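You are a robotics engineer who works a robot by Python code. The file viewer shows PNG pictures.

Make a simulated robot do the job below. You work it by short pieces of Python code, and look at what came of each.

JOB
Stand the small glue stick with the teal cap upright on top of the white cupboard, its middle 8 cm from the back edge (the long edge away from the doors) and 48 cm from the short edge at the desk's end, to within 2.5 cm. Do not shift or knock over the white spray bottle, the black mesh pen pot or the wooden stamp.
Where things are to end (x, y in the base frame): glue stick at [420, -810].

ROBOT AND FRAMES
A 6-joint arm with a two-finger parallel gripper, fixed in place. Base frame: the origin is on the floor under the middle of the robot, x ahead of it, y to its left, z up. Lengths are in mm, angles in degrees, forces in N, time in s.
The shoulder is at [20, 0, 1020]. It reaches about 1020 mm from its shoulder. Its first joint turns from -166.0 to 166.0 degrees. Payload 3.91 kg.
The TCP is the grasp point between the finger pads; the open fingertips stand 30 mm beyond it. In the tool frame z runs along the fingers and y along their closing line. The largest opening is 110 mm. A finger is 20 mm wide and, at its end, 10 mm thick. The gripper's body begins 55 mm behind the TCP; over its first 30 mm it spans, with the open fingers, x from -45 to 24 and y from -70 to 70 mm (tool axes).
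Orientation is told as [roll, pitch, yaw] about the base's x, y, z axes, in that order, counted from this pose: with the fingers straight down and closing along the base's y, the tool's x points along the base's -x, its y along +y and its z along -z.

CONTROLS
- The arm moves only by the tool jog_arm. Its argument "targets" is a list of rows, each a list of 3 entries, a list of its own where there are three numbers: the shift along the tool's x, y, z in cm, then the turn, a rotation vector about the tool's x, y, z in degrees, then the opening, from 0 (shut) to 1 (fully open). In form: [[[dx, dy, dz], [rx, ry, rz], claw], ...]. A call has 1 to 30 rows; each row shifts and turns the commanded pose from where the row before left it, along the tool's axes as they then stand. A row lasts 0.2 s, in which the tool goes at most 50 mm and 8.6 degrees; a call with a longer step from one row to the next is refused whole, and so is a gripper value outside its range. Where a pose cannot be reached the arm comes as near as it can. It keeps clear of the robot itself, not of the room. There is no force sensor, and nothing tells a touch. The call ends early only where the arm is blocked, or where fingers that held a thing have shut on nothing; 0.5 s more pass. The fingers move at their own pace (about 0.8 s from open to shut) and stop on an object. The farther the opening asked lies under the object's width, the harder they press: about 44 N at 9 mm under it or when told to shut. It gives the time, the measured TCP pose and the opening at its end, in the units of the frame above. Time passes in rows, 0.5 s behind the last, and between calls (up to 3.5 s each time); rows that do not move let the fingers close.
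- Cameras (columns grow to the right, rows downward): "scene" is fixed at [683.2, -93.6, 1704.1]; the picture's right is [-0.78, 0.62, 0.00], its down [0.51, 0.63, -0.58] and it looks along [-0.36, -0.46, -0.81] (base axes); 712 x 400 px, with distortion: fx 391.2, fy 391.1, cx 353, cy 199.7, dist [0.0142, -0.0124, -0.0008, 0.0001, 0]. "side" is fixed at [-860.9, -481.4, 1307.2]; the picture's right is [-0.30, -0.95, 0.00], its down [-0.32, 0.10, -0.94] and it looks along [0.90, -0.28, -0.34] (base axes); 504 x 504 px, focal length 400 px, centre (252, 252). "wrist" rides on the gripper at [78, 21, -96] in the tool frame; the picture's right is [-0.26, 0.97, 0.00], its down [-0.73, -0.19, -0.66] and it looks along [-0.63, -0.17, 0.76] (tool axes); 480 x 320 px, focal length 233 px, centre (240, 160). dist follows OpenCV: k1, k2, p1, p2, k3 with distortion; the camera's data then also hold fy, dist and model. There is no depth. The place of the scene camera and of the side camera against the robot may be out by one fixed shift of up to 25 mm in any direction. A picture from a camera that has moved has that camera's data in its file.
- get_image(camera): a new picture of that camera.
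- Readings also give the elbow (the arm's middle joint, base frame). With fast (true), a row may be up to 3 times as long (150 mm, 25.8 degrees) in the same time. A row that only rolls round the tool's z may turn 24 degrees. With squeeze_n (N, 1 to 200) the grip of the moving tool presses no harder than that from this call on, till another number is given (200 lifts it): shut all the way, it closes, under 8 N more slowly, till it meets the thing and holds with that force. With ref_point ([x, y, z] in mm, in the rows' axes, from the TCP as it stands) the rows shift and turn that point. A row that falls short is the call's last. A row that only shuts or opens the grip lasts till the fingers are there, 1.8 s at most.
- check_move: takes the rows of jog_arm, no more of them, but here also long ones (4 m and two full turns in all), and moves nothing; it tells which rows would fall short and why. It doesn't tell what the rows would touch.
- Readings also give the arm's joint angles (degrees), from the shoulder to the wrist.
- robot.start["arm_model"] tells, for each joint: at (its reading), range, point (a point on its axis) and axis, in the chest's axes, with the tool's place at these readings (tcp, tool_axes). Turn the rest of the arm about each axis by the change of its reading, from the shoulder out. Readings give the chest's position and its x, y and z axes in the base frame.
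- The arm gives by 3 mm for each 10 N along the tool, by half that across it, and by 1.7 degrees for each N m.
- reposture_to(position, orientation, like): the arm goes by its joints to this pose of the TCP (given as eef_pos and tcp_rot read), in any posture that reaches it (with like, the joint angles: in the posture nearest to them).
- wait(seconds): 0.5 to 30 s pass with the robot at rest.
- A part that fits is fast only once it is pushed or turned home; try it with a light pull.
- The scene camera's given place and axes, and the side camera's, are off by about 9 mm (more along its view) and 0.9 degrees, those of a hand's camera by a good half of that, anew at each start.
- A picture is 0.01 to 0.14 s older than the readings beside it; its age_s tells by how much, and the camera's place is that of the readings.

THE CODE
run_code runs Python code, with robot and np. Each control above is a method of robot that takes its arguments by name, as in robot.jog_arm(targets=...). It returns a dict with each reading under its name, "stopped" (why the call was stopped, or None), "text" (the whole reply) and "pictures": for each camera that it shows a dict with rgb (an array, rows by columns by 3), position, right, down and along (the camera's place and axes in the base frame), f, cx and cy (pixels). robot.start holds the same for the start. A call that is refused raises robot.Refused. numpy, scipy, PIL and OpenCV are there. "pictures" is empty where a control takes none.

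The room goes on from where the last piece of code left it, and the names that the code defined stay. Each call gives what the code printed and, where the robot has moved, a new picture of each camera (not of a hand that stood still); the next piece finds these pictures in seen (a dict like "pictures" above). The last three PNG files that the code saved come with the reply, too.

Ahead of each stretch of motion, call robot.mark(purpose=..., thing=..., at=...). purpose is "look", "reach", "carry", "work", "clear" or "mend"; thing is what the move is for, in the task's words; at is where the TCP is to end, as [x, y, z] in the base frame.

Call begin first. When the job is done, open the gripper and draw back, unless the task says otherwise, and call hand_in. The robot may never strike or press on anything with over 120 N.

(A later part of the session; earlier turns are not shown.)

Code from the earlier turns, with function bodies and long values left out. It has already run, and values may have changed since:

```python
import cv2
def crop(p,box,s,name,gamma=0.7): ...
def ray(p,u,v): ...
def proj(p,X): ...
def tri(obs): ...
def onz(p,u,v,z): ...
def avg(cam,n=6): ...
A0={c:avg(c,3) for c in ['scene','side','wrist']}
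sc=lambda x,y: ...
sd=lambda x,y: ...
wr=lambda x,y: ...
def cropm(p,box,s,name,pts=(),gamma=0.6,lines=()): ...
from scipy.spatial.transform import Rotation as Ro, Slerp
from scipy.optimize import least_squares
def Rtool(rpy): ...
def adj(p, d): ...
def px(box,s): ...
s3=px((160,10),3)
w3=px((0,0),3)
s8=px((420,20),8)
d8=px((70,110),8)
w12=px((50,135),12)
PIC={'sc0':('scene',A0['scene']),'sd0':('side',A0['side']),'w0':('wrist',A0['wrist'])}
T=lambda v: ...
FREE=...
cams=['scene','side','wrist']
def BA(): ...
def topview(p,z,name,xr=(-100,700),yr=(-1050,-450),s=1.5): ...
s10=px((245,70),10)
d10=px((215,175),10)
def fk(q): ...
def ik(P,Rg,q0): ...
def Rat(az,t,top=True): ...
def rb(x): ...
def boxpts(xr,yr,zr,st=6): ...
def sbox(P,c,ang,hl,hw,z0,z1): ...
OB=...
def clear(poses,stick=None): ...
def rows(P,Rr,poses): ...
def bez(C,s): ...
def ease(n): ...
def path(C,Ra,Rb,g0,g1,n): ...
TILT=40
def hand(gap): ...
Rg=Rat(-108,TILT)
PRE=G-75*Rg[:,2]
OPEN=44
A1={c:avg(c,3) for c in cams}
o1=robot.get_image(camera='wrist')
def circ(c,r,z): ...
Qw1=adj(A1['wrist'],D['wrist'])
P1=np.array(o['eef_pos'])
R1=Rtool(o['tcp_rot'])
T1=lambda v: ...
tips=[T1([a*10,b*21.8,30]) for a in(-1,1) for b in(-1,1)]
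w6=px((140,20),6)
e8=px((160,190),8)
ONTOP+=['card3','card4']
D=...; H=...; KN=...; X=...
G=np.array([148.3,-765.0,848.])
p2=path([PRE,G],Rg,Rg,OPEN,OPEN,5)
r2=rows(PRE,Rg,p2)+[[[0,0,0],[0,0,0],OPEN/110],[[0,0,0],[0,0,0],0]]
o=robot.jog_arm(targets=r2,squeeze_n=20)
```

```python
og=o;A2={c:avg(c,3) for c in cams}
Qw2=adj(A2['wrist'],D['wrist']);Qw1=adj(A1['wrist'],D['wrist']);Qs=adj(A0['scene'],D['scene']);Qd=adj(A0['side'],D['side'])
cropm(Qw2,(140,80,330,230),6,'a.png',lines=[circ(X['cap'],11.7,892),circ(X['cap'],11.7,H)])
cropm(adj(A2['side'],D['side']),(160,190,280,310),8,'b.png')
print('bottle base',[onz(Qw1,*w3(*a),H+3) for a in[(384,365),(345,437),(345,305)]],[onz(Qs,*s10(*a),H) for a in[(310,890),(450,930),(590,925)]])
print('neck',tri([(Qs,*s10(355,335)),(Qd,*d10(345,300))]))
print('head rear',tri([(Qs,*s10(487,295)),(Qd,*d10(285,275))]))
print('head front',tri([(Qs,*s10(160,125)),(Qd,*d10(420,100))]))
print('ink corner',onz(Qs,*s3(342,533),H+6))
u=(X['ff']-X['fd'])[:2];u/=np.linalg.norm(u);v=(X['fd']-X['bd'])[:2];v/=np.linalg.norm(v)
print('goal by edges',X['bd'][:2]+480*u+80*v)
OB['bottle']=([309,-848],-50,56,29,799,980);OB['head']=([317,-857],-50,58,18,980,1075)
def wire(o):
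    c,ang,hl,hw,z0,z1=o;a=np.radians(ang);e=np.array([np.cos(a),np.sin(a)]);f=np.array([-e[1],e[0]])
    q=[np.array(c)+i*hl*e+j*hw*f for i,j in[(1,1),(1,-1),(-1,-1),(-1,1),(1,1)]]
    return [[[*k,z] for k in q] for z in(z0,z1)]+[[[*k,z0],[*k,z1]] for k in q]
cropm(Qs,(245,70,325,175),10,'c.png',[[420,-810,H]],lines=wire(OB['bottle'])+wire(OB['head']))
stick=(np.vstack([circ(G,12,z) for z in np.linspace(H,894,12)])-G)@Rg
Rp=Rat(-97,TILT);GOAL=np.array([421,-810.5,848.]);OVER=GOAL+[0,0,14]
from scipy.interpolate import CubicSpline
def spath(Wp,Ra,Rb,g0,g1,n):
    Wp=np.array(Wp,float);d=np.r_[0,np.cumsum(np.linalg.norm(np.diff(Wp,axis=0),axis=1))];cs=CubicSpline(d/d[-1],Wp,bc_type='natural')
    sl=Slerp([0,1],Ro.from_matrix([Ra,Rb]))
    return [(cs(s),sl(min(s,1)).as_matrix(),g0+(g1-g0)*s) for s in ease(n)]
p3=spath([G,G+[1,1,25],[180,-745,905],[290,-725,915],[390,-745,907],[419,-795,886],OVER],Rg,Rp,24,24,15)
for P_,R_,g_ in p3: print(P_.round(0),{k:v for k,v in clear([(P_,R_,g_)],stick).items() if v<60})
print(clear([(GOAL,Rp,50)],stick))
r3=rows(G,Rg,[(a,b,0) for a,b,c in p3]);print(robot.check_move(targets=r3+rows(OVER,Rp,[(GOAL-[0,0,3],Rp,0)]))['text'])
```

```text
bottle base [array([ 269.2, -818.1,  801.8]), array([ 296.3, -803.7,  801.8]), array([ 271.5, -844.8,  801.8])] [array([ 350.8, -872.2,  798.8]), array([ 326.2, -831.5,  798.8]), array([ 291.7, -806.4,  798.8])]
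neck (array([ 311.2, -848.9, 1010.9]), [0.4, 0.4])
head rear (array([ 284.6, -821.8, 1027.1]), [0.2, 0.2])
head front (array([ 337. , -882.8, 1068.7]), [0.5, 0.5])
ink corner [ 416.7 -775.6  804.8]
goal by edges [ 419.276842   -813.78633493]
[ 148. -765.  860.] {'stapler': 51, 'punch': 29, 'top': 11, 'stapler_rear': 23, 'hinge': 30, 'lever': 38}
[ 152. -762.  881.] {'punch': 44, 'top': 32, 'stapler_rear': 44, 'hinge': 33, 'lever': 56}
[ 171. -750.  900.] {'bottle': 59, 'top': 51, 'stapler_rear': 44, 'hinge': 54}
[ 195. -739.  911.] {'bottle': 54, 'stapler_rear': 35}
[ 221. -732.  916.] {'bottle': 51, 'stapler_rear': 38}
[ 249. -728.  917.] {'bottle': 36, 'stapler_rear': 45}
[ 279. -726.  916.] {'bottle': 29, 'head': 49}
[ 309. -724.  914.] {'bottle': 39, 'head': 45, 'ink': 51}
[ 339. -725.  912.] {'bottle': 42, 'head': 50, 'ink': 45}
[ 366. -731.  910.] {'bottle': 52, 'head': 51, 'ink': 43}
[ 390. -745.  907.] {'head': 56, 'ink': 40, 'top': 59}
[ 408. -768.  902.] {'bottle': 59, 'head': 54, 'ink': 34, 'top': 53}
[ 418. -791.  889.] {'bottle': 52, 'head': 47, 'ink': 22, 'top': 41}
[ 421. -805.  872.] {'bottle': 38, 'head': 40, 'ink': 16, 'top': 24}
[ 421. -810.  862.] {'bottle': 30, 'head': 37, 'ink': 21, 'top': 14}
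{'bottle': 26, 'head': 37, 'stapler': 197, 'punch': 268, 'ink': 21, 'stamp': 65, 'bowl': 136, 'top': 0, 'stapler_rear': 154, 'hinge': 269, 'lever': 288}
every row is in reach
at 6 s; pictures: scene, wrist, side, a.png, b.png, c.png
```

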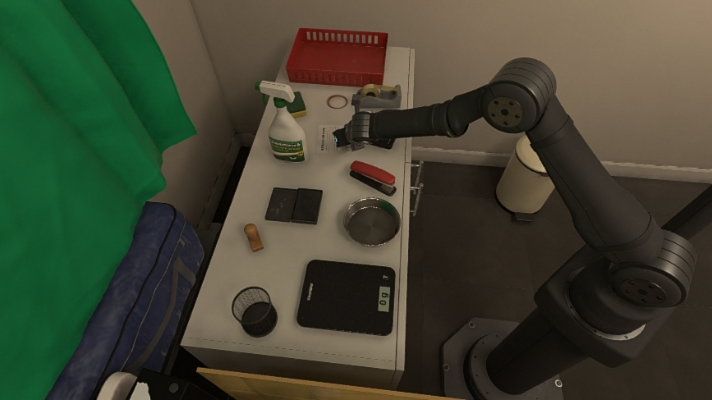

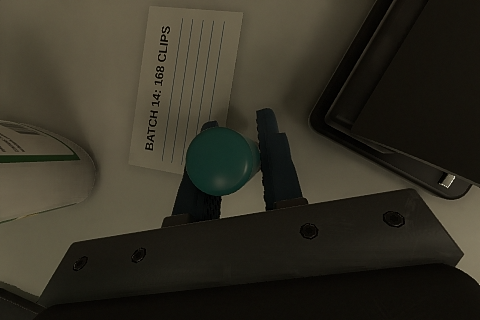

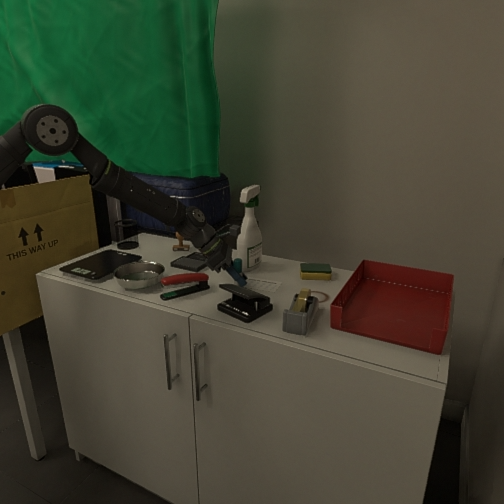

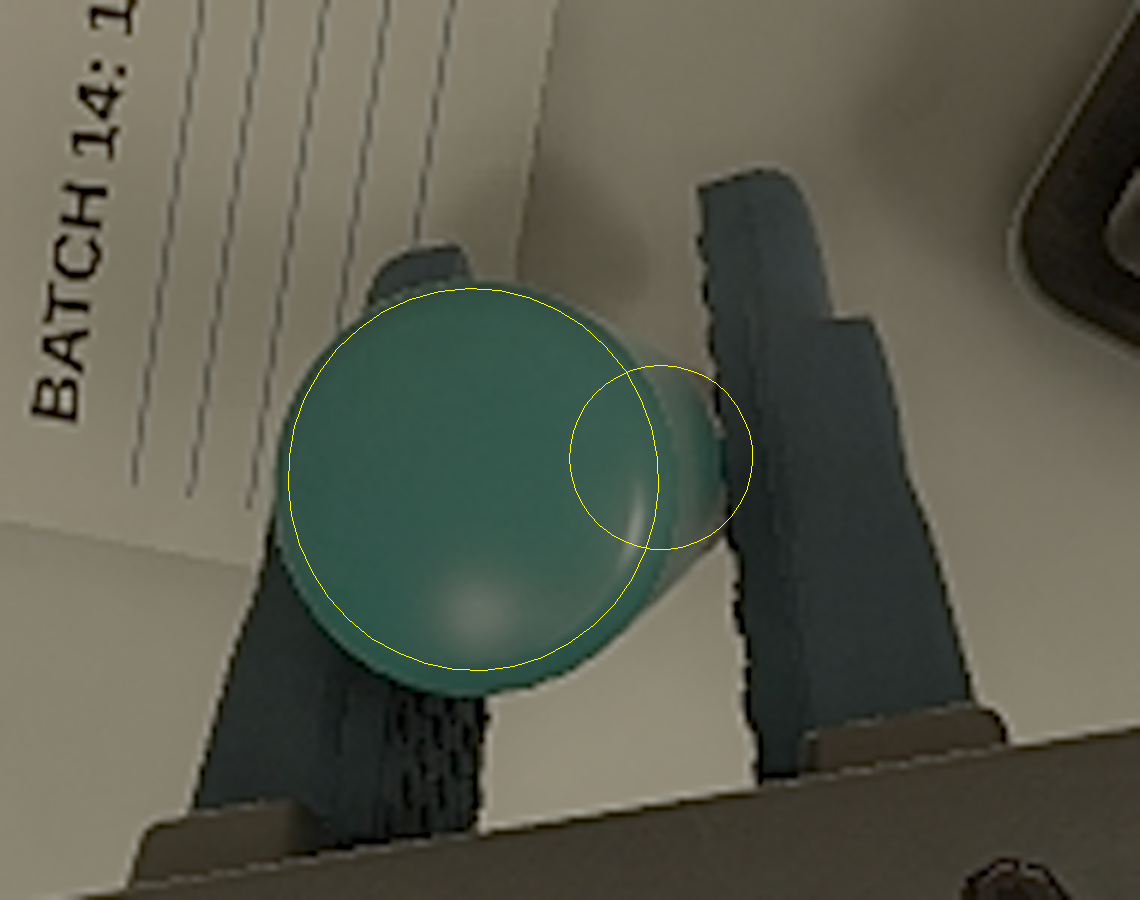

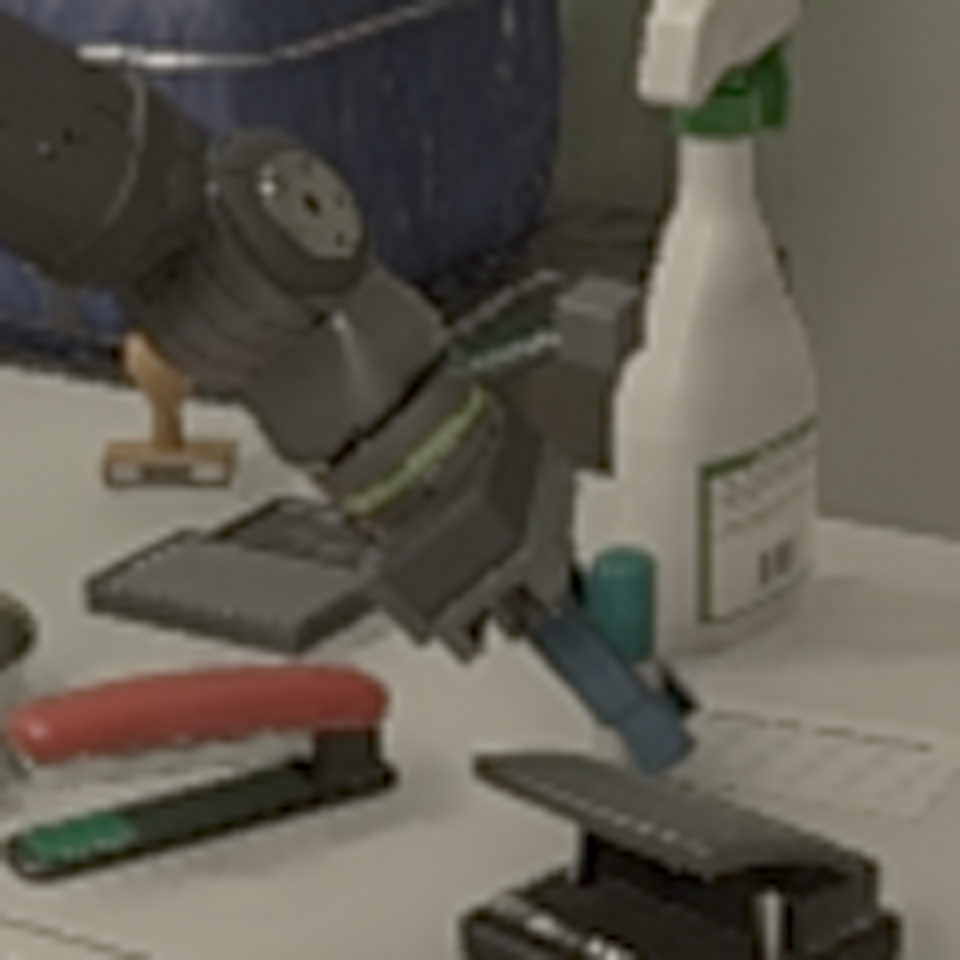

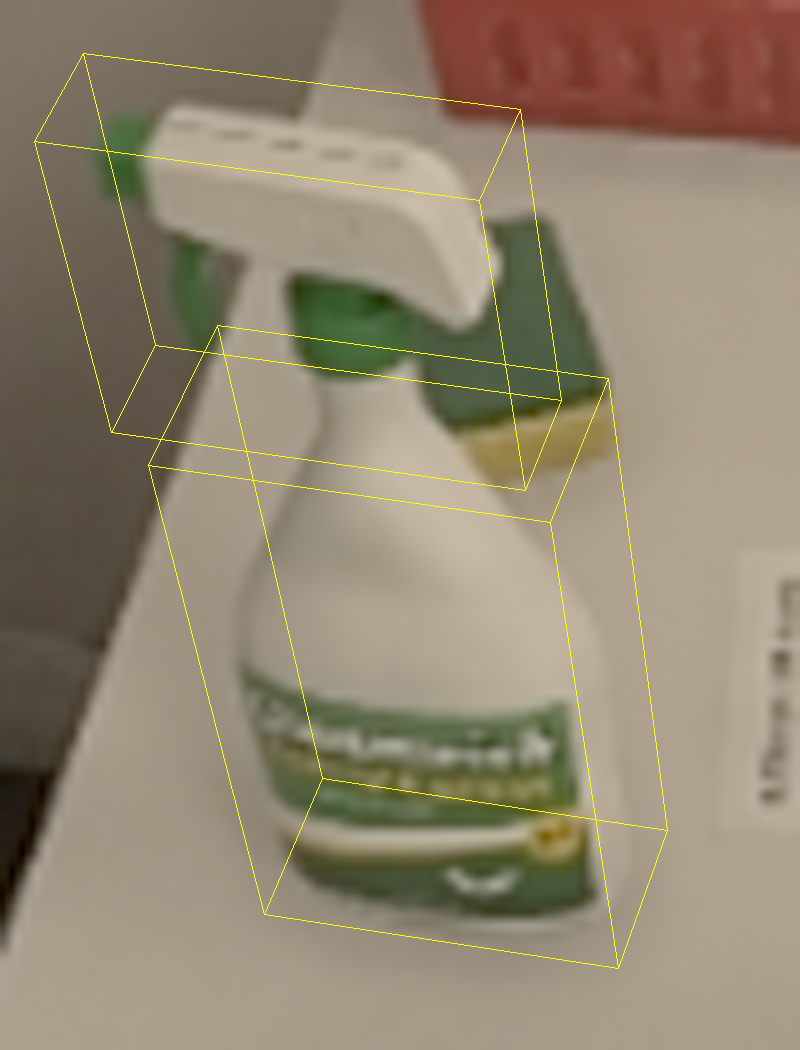

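```python
GOAL=np.array([420.5,-811.5,848.]);OVER=GOAL+[0,0,14]
p3=spath([G,G+[1,1,25],[180,-744,905],[290,-719,915],[390,-743,908],[418.5,-796,887],OVER],Rg,Rp,0,0,15)
r3=rows(G,Rg,p3)
robot.mark(purpose='carry',thing='glue stick',at=GOAL.tolist())
o=robot.jog_arm(targets=r3);print(o['text'])
A3={c:avg(c,3) for c in cams}
Qw3=adj(A3['wrist'],D['wrist'])
cropm(Qw3,(140,80,330,230),6,'a.png')
cropm(adj(A3['side'],D['side']),(160,170,280,290),8,'b.png',lines=[circ(GOAL,12,H)])
cropm(adj(A3['scene'],D['scene']),(220,100,340,220),8,'c.png',lines=[circ(GOAL,12,H)])
```

```text
t: 8.3
eef_pos: [325.1, -719.7, 913.6]
tcp_rot: [-0.2, 40.1, 78.1]
finger_gap: 0.2
joint angles: [60.6, 56.4, 0.0, 60.3, -42.4, 38.8, -110.8]
elbow: [185.3, -293.2, 1275.1]
joints allow a turn about the tool's z of: [280.0, -60.0]
chest position: [0.7, 1.0, 1020.5]
chest axes: [[1.0, 0.0001, 0.0], [-0.0001, 1.0, 0.0], [0.0, 0.0, 1.0]]
stopped in row 9: the held thing left the tool; the commanded pose is now the measured one
at 9 s; pictures: scene, wrist, side, a.png, b.png, c.png
```

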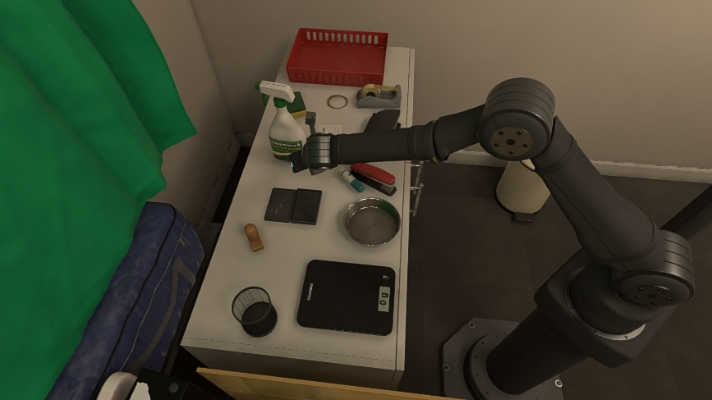

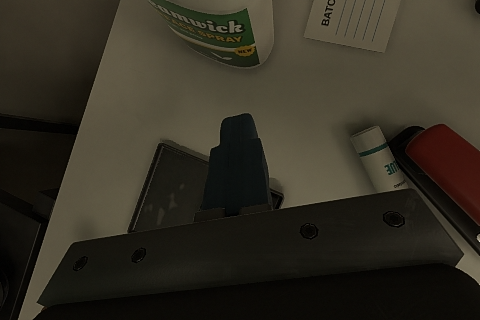

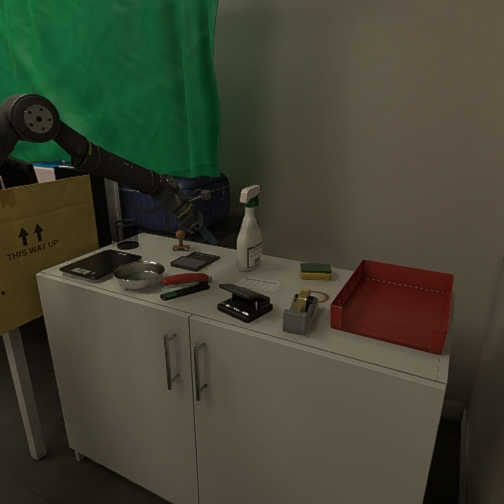

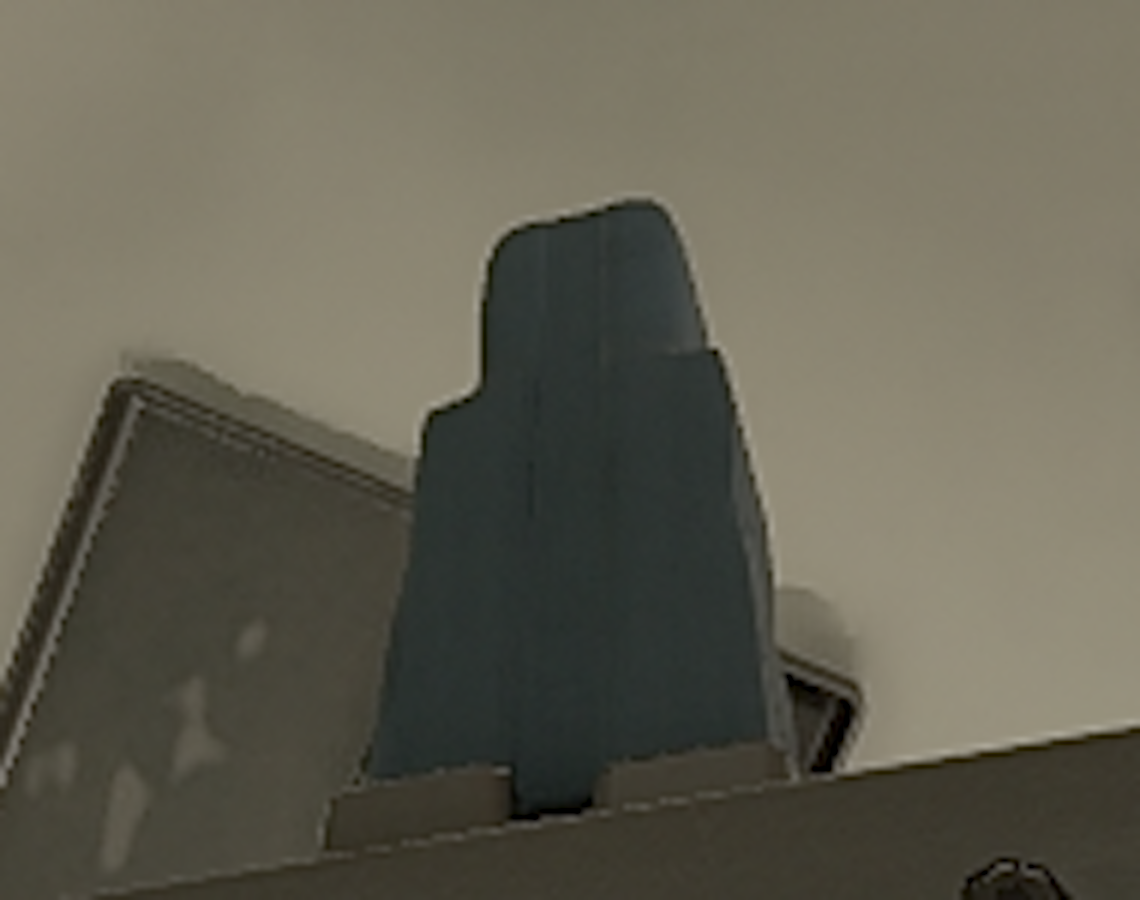

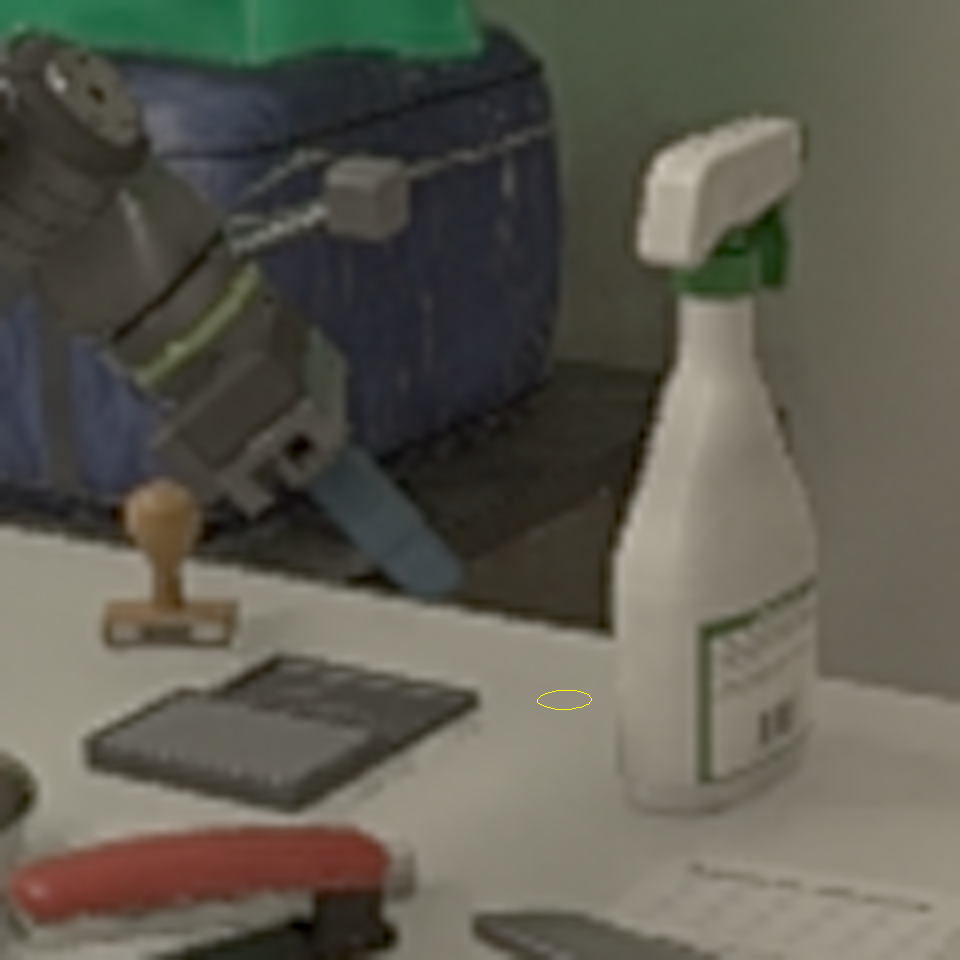

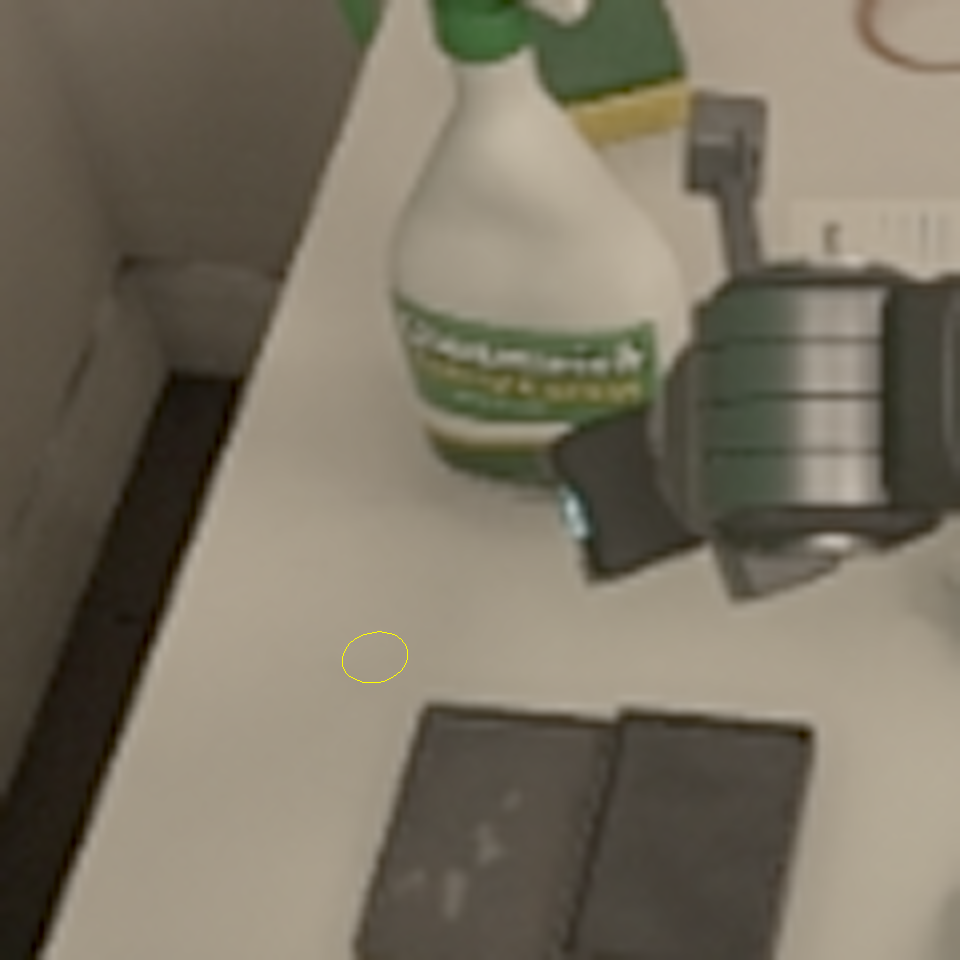

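```python
A4={c:avg(c,4) for c in cams};o3=o
Qw4=adj(A4['wrist'],D['wrist']);Qs4=adj(A4['scene'],D['scene']);Qd4=adj(A4['side'],D['side'])
cropm(Qs4,(320,150,410,230),12,'a.png')
cropm(Qw4,(330,100,480,260),6,'b.png')
topview(Qs4,H+12,'c.png',xr=(0,600),yr=(-900,-400),s=2)
```

```text
at 9 s; pictures: a.png, b.png, c.png
```

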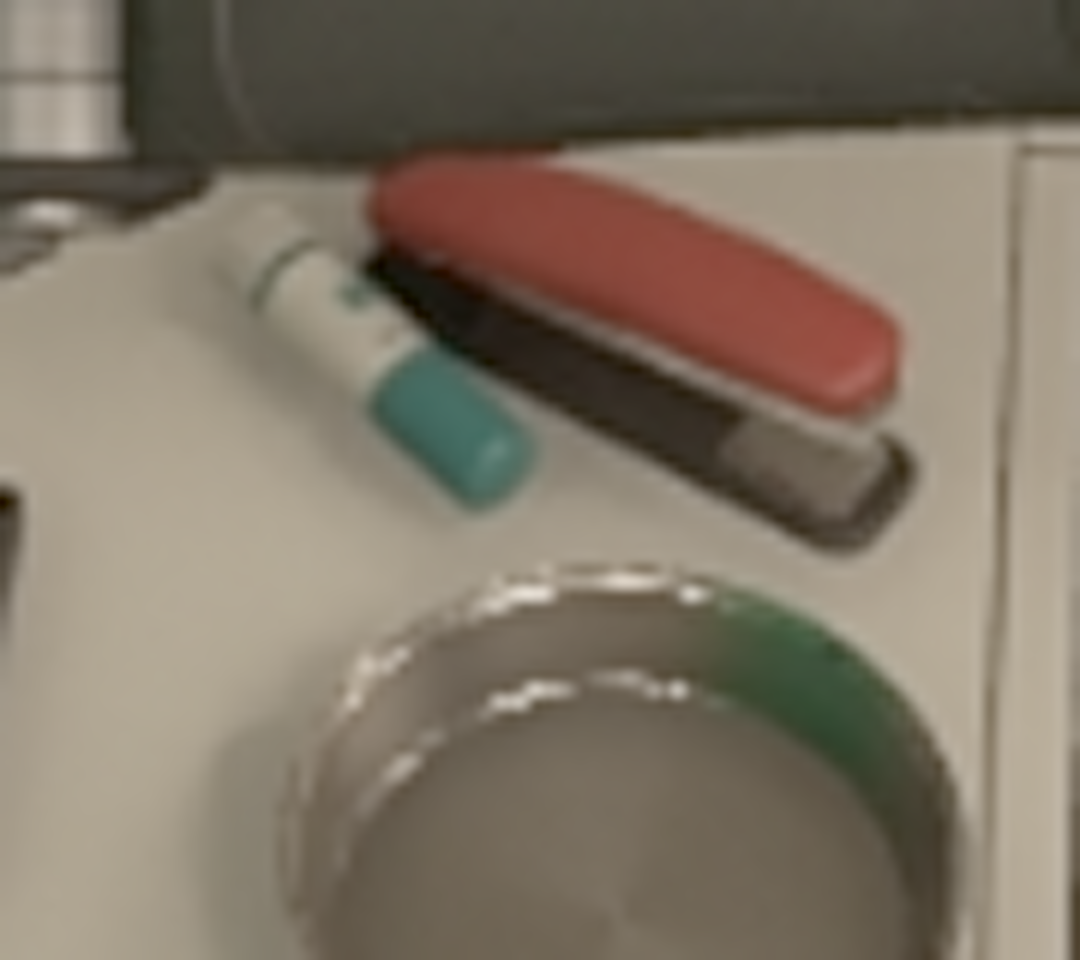

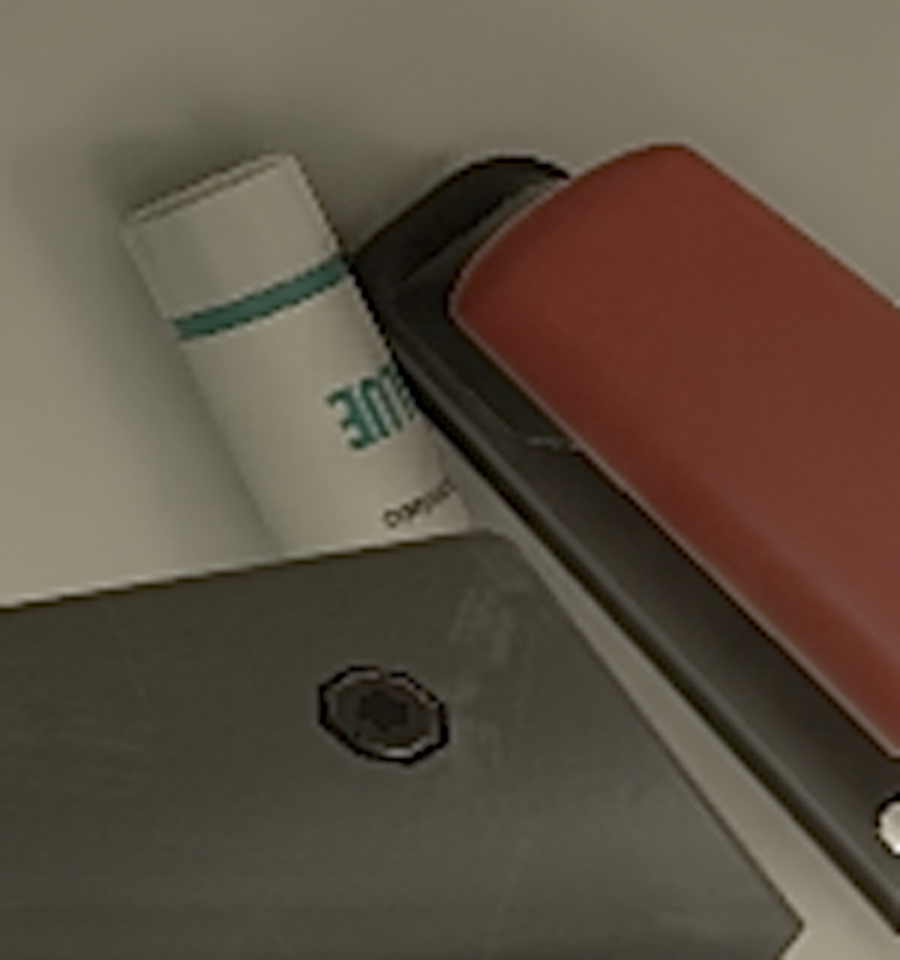

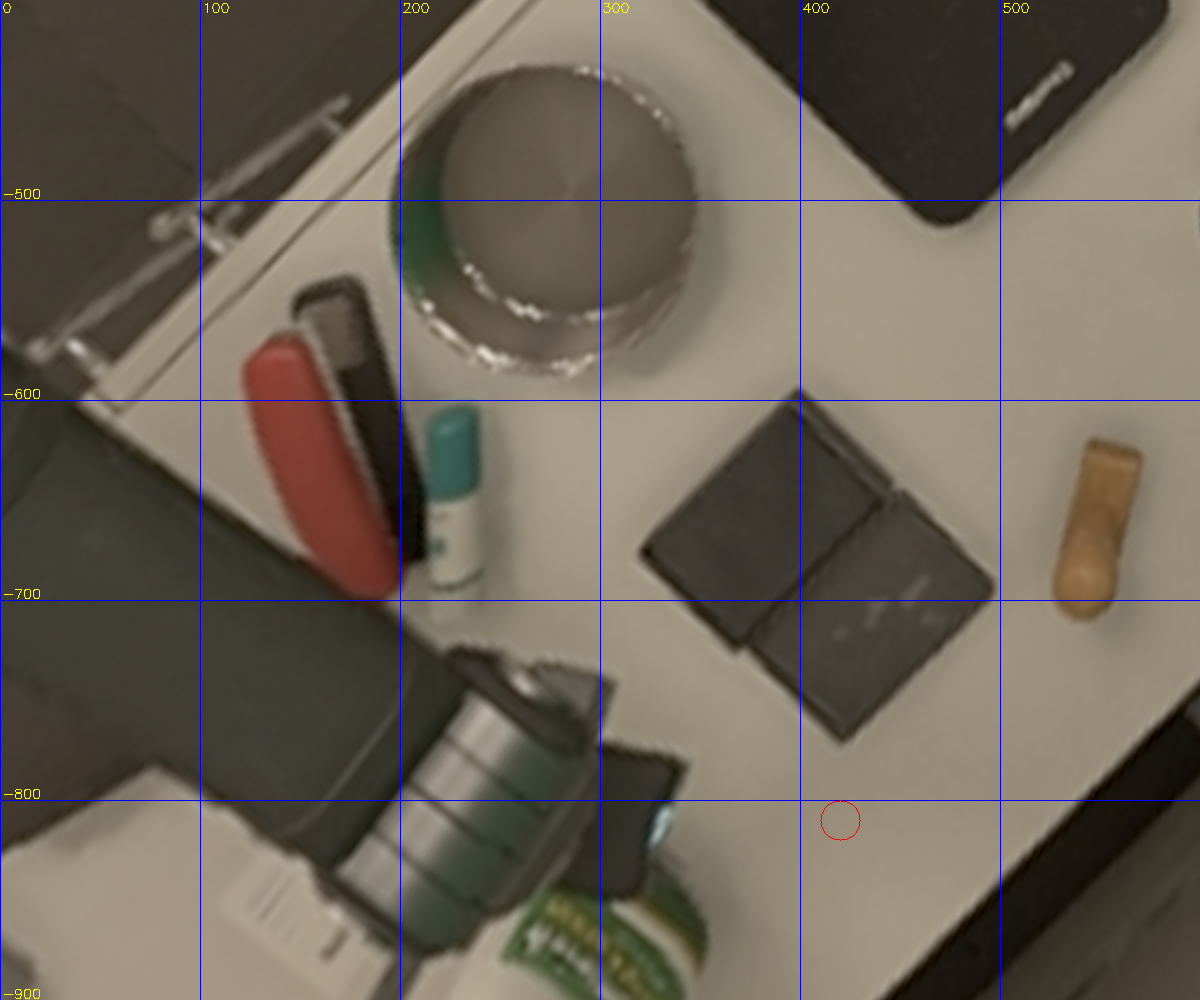

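```python
cropm(Qw4,(0,0,480,320),3,'a.png',[X['card3'],X['card4']])
cropm(Qw2,(0,0,480,320),3,'b.png',[X['card1'],X['card2'],X['card3']])
cropm(Qd4,(105,160,235,310),8,'c.png')
for nm,box in {'bottle':(250,78,285,160),'stamp':(240,220,268,255),'pot':(228,283,282,340),'stapler':(368,168,400,198),'bowl':(340,197,404,250),'ink':(262,185,325,226)}.items():
    x0,y0,x1,y1=box;g=lambda p:p['rgb'][y0:y1,x0:x1].mean(2).astype(np.float32)
    wm=np.eye(2,3,dtype=np.float32);cc,wm=cv2.findTransformECC(g(A0['scene']),g(A4['scene']),wm,cv2.MOTION_TRANSLATION);print(nm,round(cc,3),wm[:,2].round(2))
```

```text
bottle 0.995 [-0.05 -0.07]
stamp 0.977 [-0.07 -0.12]
pot 0.998 [-0.06 -0.07]
stapler 0.968 [ 0.   -0.24]
bowl 0.994 [0.15 0.03]
ink 0.997 [-0.96  0.54]
at 9 s; pictures: a.png, b.png, c.png
```

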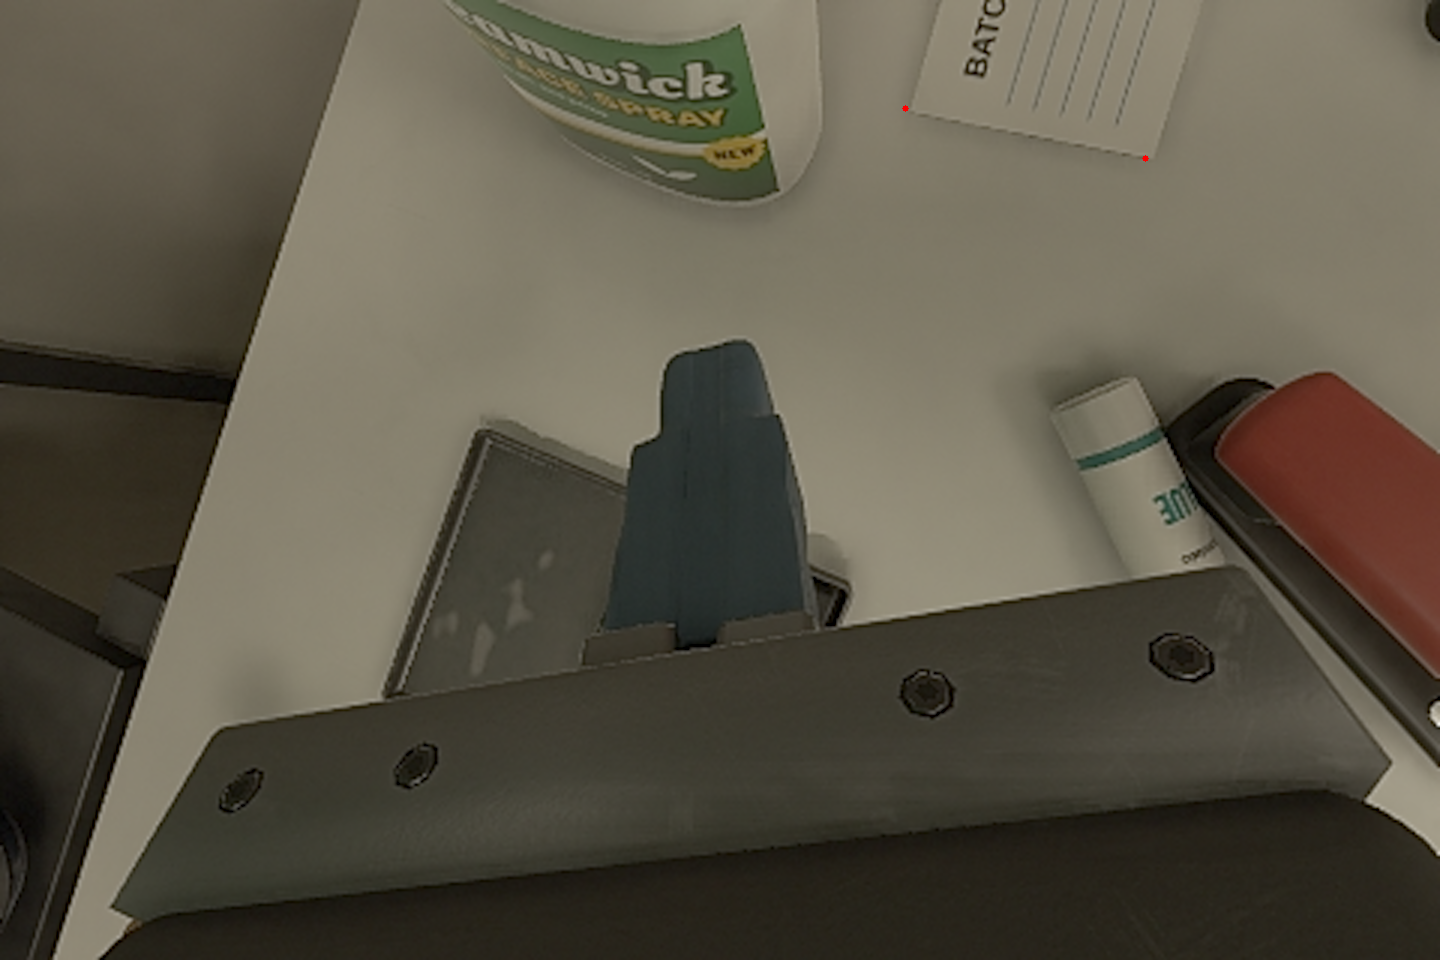

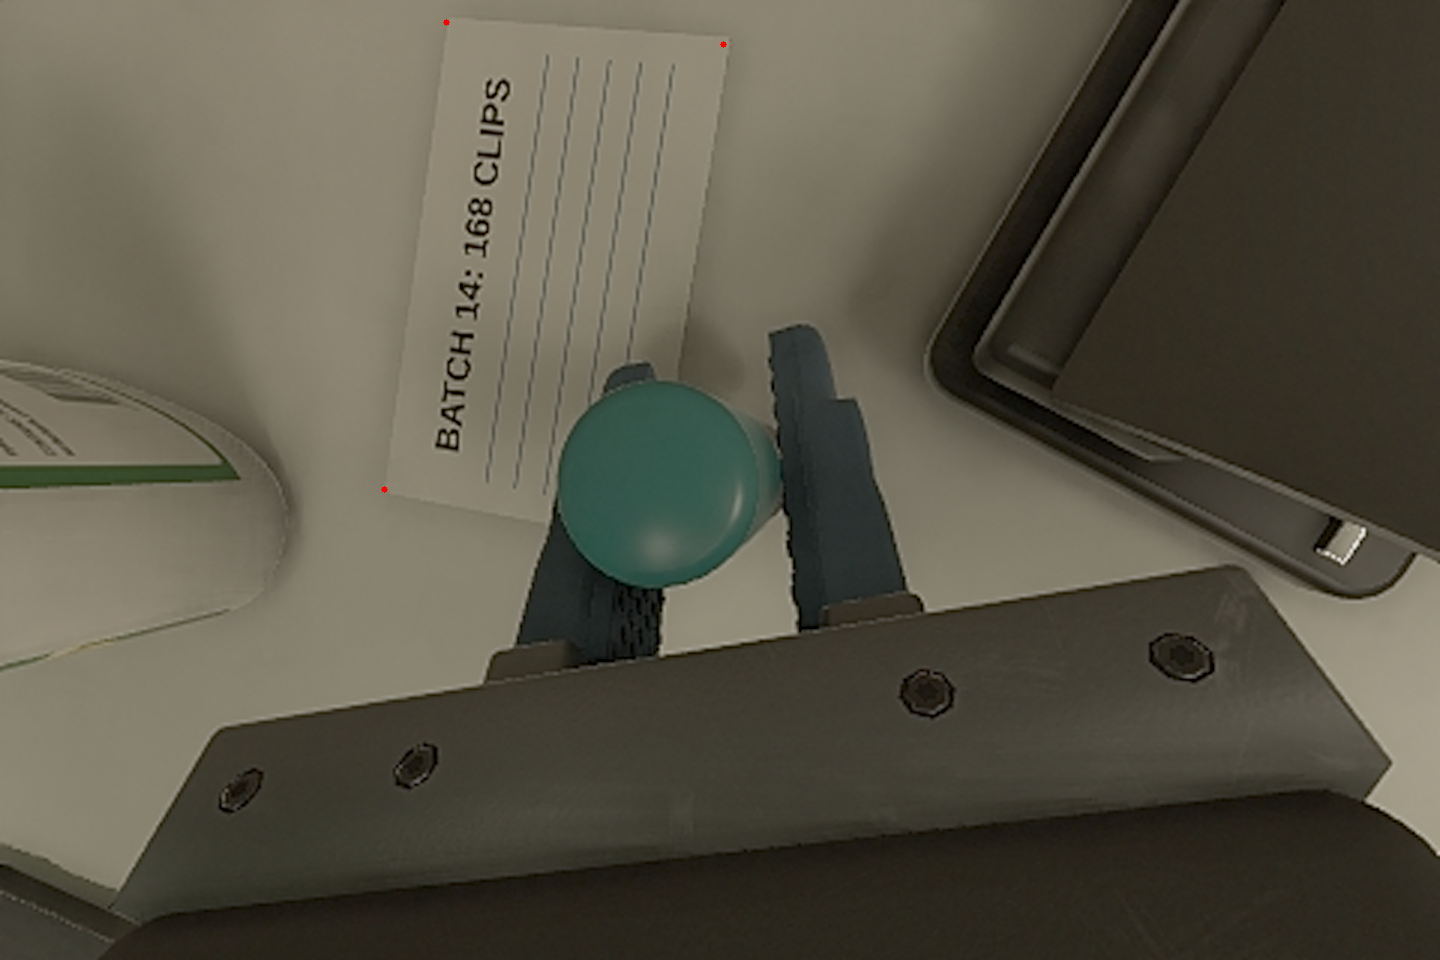

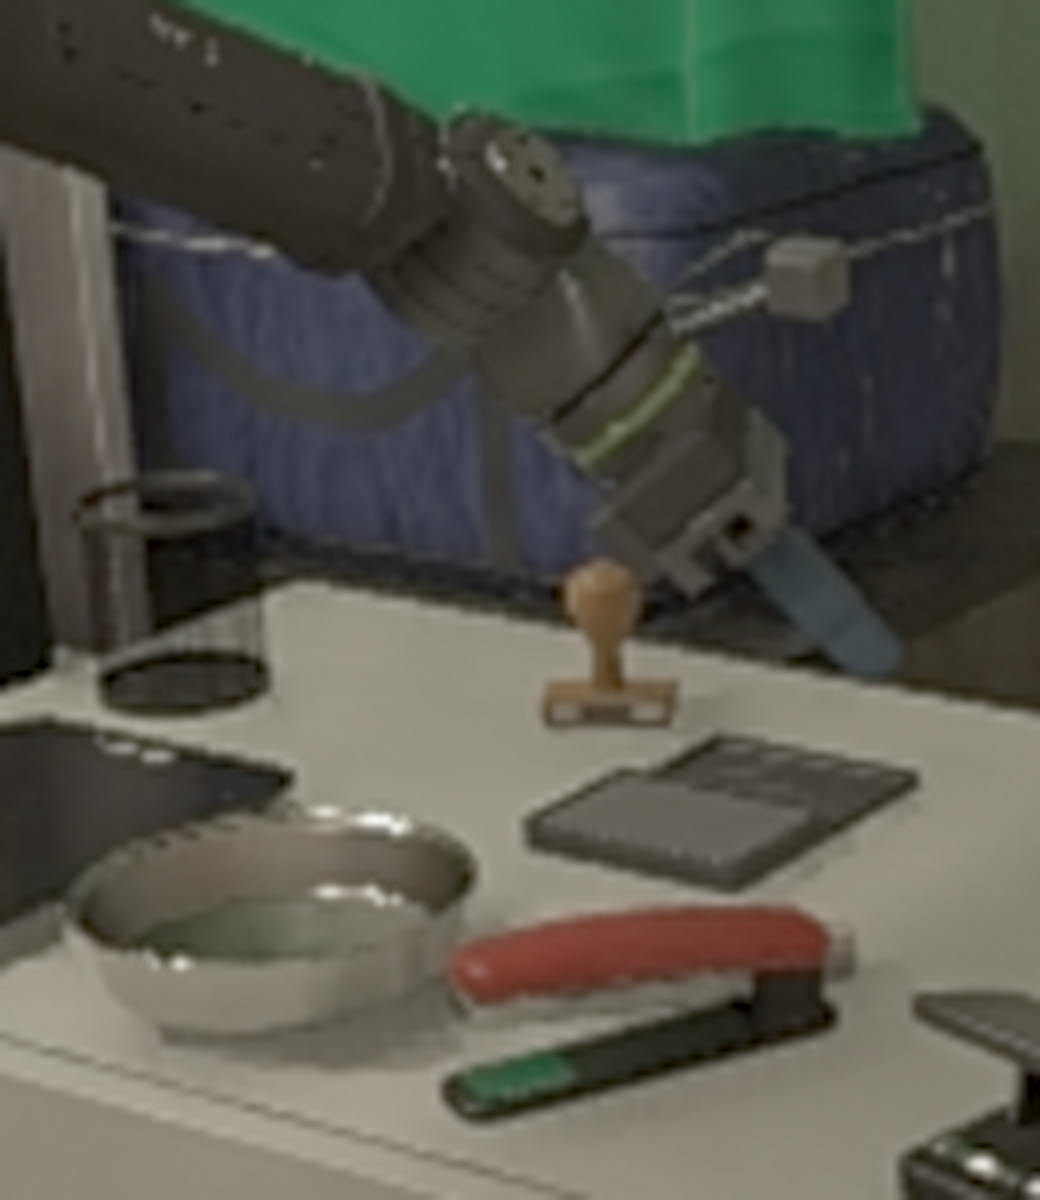

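```python
PIC['w2']=('wrist',A2['wrist']);PIC['w4']=('wrist',A4['wrist'])
FREE['card3']=[('w1',w6(80,568)),('sc0',s3(471,428)),('w2',w3(383,491)),('w4',w3(912,112))]
FREE['card4']=[('w1',w6(492,629)),('w0',w12(775,352)),('w4',w3(1154,159))]
FREE['card1'].append(('w2',w3(730,37)));FREE['card2'].append(('w2',w3(448,18)))
FREE['l1']=[('w1',w6(239,548)),('w2',w3(487,483)),('w4',w3(1009,104))]
FREE['l3']=[('w1',w6(330,562)),('w2',w3(545,493)),('w4',w3(1062,114))]
ONTOP+=['l1','l3']
def setKN(Lz):
    global KN
    KN=[('sc0',T([0,-59,Lz]),s8(168,828),.7),('sc0',T([0,59,Lz]),s8(463,1047),.7),
    ('sd0',T([0,-59,Lz]),d8(668,1052),.7),('sd0',T([0,59,Lz]),d8(224,1095),.7),
    ('w0',T([10,-55,Lz]),w3(464,405),1.5),('w0',T([-10,-55,Lz]),w3(505,470),1.5),
    ('w0',T([10,55,Lz]),w3(985,281),1.5),('w0',T([-10,55,Lz]),w3(986,367),1.5),
    ('w1',T1([10,-22,Lz]),w6(373,622),1.5),('w1',T1([-10,-22,Lz]),w6(433,760),1.5),('w1',T1([10,22,Lz]),w6(792,526),1.5),
    ('sd1',T1([10,25,Lz]),e8(552,603),.7),('sd1',T1([-10,26,Lz]),e8(513,639),.7),('sd1',T1([10,-23,Lz]),e8(560,552),.7)]
setKN(29.3);D,H,X=BA()
Qw4=adj(A4['wrist'],D['wrist']);Qs4=adj(A4['scene'],D['scene']);Qd4=adj(A4['side'],D['side']);Qw=adj(A0['wrist'],D['wrist'])
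P4=np.array(o3['eef_pos']);R4=Rtool(o3['tcp_rot'])
def toolx(p,Pp,Rr,uv,x):
    o_,r=ray(p,*uv);o_=Rr.T@(o_-Pp);r=Rr.T@r;return (o_+r*(x-o_[0])/r[0]).round(1)
f6=px((140,80),6)
for n,uv in {'tipL':(495,240),'tipM':(575,218),'tipR':(665,205),'stepLin':(482,390),'stepL':(427,412),'stepRin':(705,348),'stepR':(720,350),'baseL':(370,778),'baseR':(762,740)}.items(): print(n,toolx(Qw4,P4,R4,f6(*uv),10))
for x in(14,18,22): print('rail',x,[toolx(Qw4,P4,R4,w3(*uv),x) for uv in[(217,730),(1243,567),(110,908),(1390,765)]])
s12=px((320,150),12);x6=px((330,100),6);g8=px((105,160),8)
print('stick',[onz(Qs4,*s12(*a),H+12) for a in[(503,472),(402,380),(285,277)]],[onz(Qw4,*x6(*a),H+12) for a in[(208,192),(262,296),(375,540),(122,228),(292,157),(283,555),(468,520)]])
print('stapler base edge',[onz(Qs4,*s12(*a),H) for a in[(815,548),(600,432),(470,362)]],[onz(Qw4,*x6(*a),H) for a in[(450,440),(650,655),(890,925)]])
for z in(830,840,850):print('red edge',z,[onz(Qw4,*x6(*a),z) for a in[(452,305),(650,520),(890,755)]],[onz(Qs4,*s12(*a),z) for a in[(372,228),(600,332),(830,415)]])
def rbowl(x):
    C=circ(x[:2],x[2],x[3]);a=np.linspace(0,2*np.pi,1500);C=np.stack([x[0]+x[2]*np.cos(a),x[1]+x[2]*np.sin(a),0*a+x[3]],1);r=[]
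    for p,uvs in[(Qs4,[s12(*a) for a in[(620,572),(350,690),(288,850),(955,850),(850,655)]]+[s3(640,710)]),(Qd4,[g8(*a) for a in[(65,905),(478,875),(180,965),(370,815)]]),(Qw,[w3(*a) for a in[(667,565),(902,550),(790,480),(720,630)]])]:
        q=proj(p,C);r+=[np.linalg.norm(q-uv,axis=1).min() for uv in uvs]
    return r
s=least_squares(rbowl,[283,-495,74,845],diff_step=1e-3);print('bowl',s.x.round(1),s.fun.round(1));BOWL=s.x
T4=lambda v:P4+np.array(v,float)@R4.T
def bw(xr,yr,zr):
    q=[(xr[i],yr[j]) for i,j in[(0,0),(0,1),(1,1),(1,0),(0,0)]]
    return [T4([[*k,z] for k in q]) for z in zr]+[T4([[*k,zr[0]],[*k,zr[1]]]) for k in q]
cropm(Qd4,(155,175,230,255),14,'a.png',T4([[78,21,-96]]),lines=bw((-24,24),(-60,60),(-110,-55))+bw((-10,10),(-10,10),(-55,30))+bw((62,104),(3,42),(-124,-82)))
```

```text
kn sc0 [0.7 0.4]
kn sc0 [-0.1 -0.4]
kn sd0 [-1.   0.1]
kn sd0 [ 0.5 -0.3]
kn w0 [ 0.6 -1. ]
kn w0 [ 0.8 -0.3]
kn w0 [-1.2 -1.2]
kn w0 [-0.7 -1. ]
kn w1 [ 1.8 -0.6]
kn w1 [2.1 0.4]
kn w1 [ 0.2 -0.7]
kn sd1 [ 0.4 -0.1]
kn sd1 [-0.2 -0.3]
kn sd1 [0.4 0.1]
capj sc0 [0.1 0.2]
capj sd0 [-0.6 -0. ]
cap [ 148.3 -765.5  894.2] [[0.2, 0.3], [0.2, 0.2], [0.1, 0.3], [0.0, -0.1]]
gap_out [  36.4 -602.4  798. ] [[-0.2, -0.2], [-0.0, 0.1], [-0.7, 0.5], [0.2, 0.4]]
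gap_in [  49.1 -614.2  798.1] [[-0.2, -0.2], [0.1, -0.6], [-0.6, 0.0], [0.1, 0.4]]
fd [ 461.4 -179.6  799.6] [[0.2, 0.0], [0.2, -0.5]]
bd [ 814.6 -532.3  799.8] [[-0.3, -0.4], [-0.9, 0.2]]
ff [ -388.5 -1023.7   799.7] [[0.1, -0.3], [-0.1, -0.1]]
knob [ 548.6 -656.5  862.2] [[0.0, 0.1], [0.1, -0.1]]
card1 [ 100.  -860.9  800.6] [[-0.6, -0.2], [-1.1, 0.7], [-0.7, -0.7], [-0.2, 0.2]]
card2 [ 159.5 -909.2  800.7] [[0.2, 0.0], [0.5, 0.2], [0.4, -0.4], [-0.1, -0.0]]
h1 [ -24.3 -607.3  751.2] [[0.1, -0.0], [0.6, 0.5], [-0.2, 0.2], [0.1, 0.3]]
h2 [  42.8 -541.3  752.4] [[0.0, 0.0], [0.4, -0.2], [0.2, -0.1]]
card3 [ 239.8 -809.9  800.8] [[0.7, -0.3], [-0.1, 1.0], [0.1, 0.5], [-0.6, -0.6]]
card4 [ 180.9 -761.8  800.6] [[0.4, 0.4], [-0.2, -0.2], [-0.4, -0.3]]
l1 [ 212.1 -797.3  800.5] [[1.1, -0.3], [-0.3, 0.1], [-0.3, 0.1]]
l3 [ 199.2 -786.9  800.3] [[0.9, -0.4], [-0.3, 0.2], [-0.3, 0.1]]
{'scene': array([ 1.27e+01, -1.73e+00,  8.25e+00,  2.30e-01, -1.00e-02,  2.60e-01]), 'side': array([  5.55,  11.78, -11.9 ,  -0.22,   0.23,   0.04]), 'wrist': array([ 0.23, -1.2 , -3.8 ,  0.02, -0.28,  0.06])} [-13.7   0.7  -6.4] H 799.9670237100348 0.9903984549745372 w 40.95029884592537 cap sd [0.50548945 0.73078563 1.31703111]
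tipL [10.  -9.3 27.9]
tipM [10.  -0.7 28.5]
tipR [10.   8.8 26.8]
stepLin [10.  -8.9  2. ]
stepL [ 10.  -13.9   0.5]
stepRin [10.  11.5  1. ]
stepR [10.  12.8  0.3]
baseL [ 10.  -13.8 -39.6]
baseR [ 10.   12.9 -41.9]
rail 14 [array([ 14. , -66.7, -49. ]), array([ 14. ,  59.4, -49. ]), array([ 14. , -66.9, -70.4]), array([ 14. ,  59.2, -70.3])]
rail 18 [array([ 18. , -61.4, -51.9]), array([ 18. ,  57.1, -52. ]), array([ 18. , -61.6, -72.1]), array([ 18. ,  57. , -71.9])]
rail 22 [array([ 22. , -56. , -54.9]), array([ 22. ,  54.8, -55. ]), array([ 22. , -56.2, -73.7]), array([ 22. ,  54.7, -73.6])]
stick [array([ 225.3, -608.8,  812. ]), array([ 226.5, -645.8,  812. ]), array([ 228.6, -689.1,  812. ])] [array([ 228.3, -701.5,  812. ]), array([ 227.3, -684. ,  812. ]), array([ 227. , -644.1,  812. ]), array([ 241.5, -701.5,  812. ]), array([ 215.6, -701.5,  812. ]), array([ 239.6, -646.7,  812. ]), array([ 214.2, -642.2,  812. ])]
stapler base edge [array([ 176. , -551.5,  800. ]), array([ 193.2, -610.5,  800. ]), array([ 204. , -647.2,  800. ])] [array([ 207.1, -651. ,  800. ]), array([ 194.1, -610. ,  800. ]), array([ 179.7, -560.9,  800. ])]
red edge 830 [array([ 212.1, -675.7,  830. ]), array([ 201.1, -639.7,  830. ]), array([ 186.9, -600.9,  830. ])] [array([ 211.6, -675.9,  830. ]), array([ 189.6, -616.3,  830. ]), array([ 163.7, -563. ,  830. ])]
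red edge 840 [array([ 216.5, -677.5,  840. ]), array([ 206. , -643.2,  840. ]), array([ 192.5, -606.2,  840. ])] [array([ 216.9, -669.1,  840. ]), array([ 195.1, -610.2,  840. ]), array([ 169.6, -557.6,  840. ])]
red edge 850 [array([ 220.8, -679.3,  850. ]), array([ 210.9, -646.7,  850. ]), array([ 198.1, -611.6,  850. ])] [array([ 222.2, -662.4,  850. ]), array([ 200.6, -604.1,  850. ]), array([ 175.4, -552.1,  850. ])]
bowl [ 285.5 -495.4   74.3  839.5] [0.5 0.2 0.5 0.8 0.1 0.7 0.5 0.  0.3 0.5 0.  0.4 0.5 0.1]
at 9 s; pictures: a.png
```

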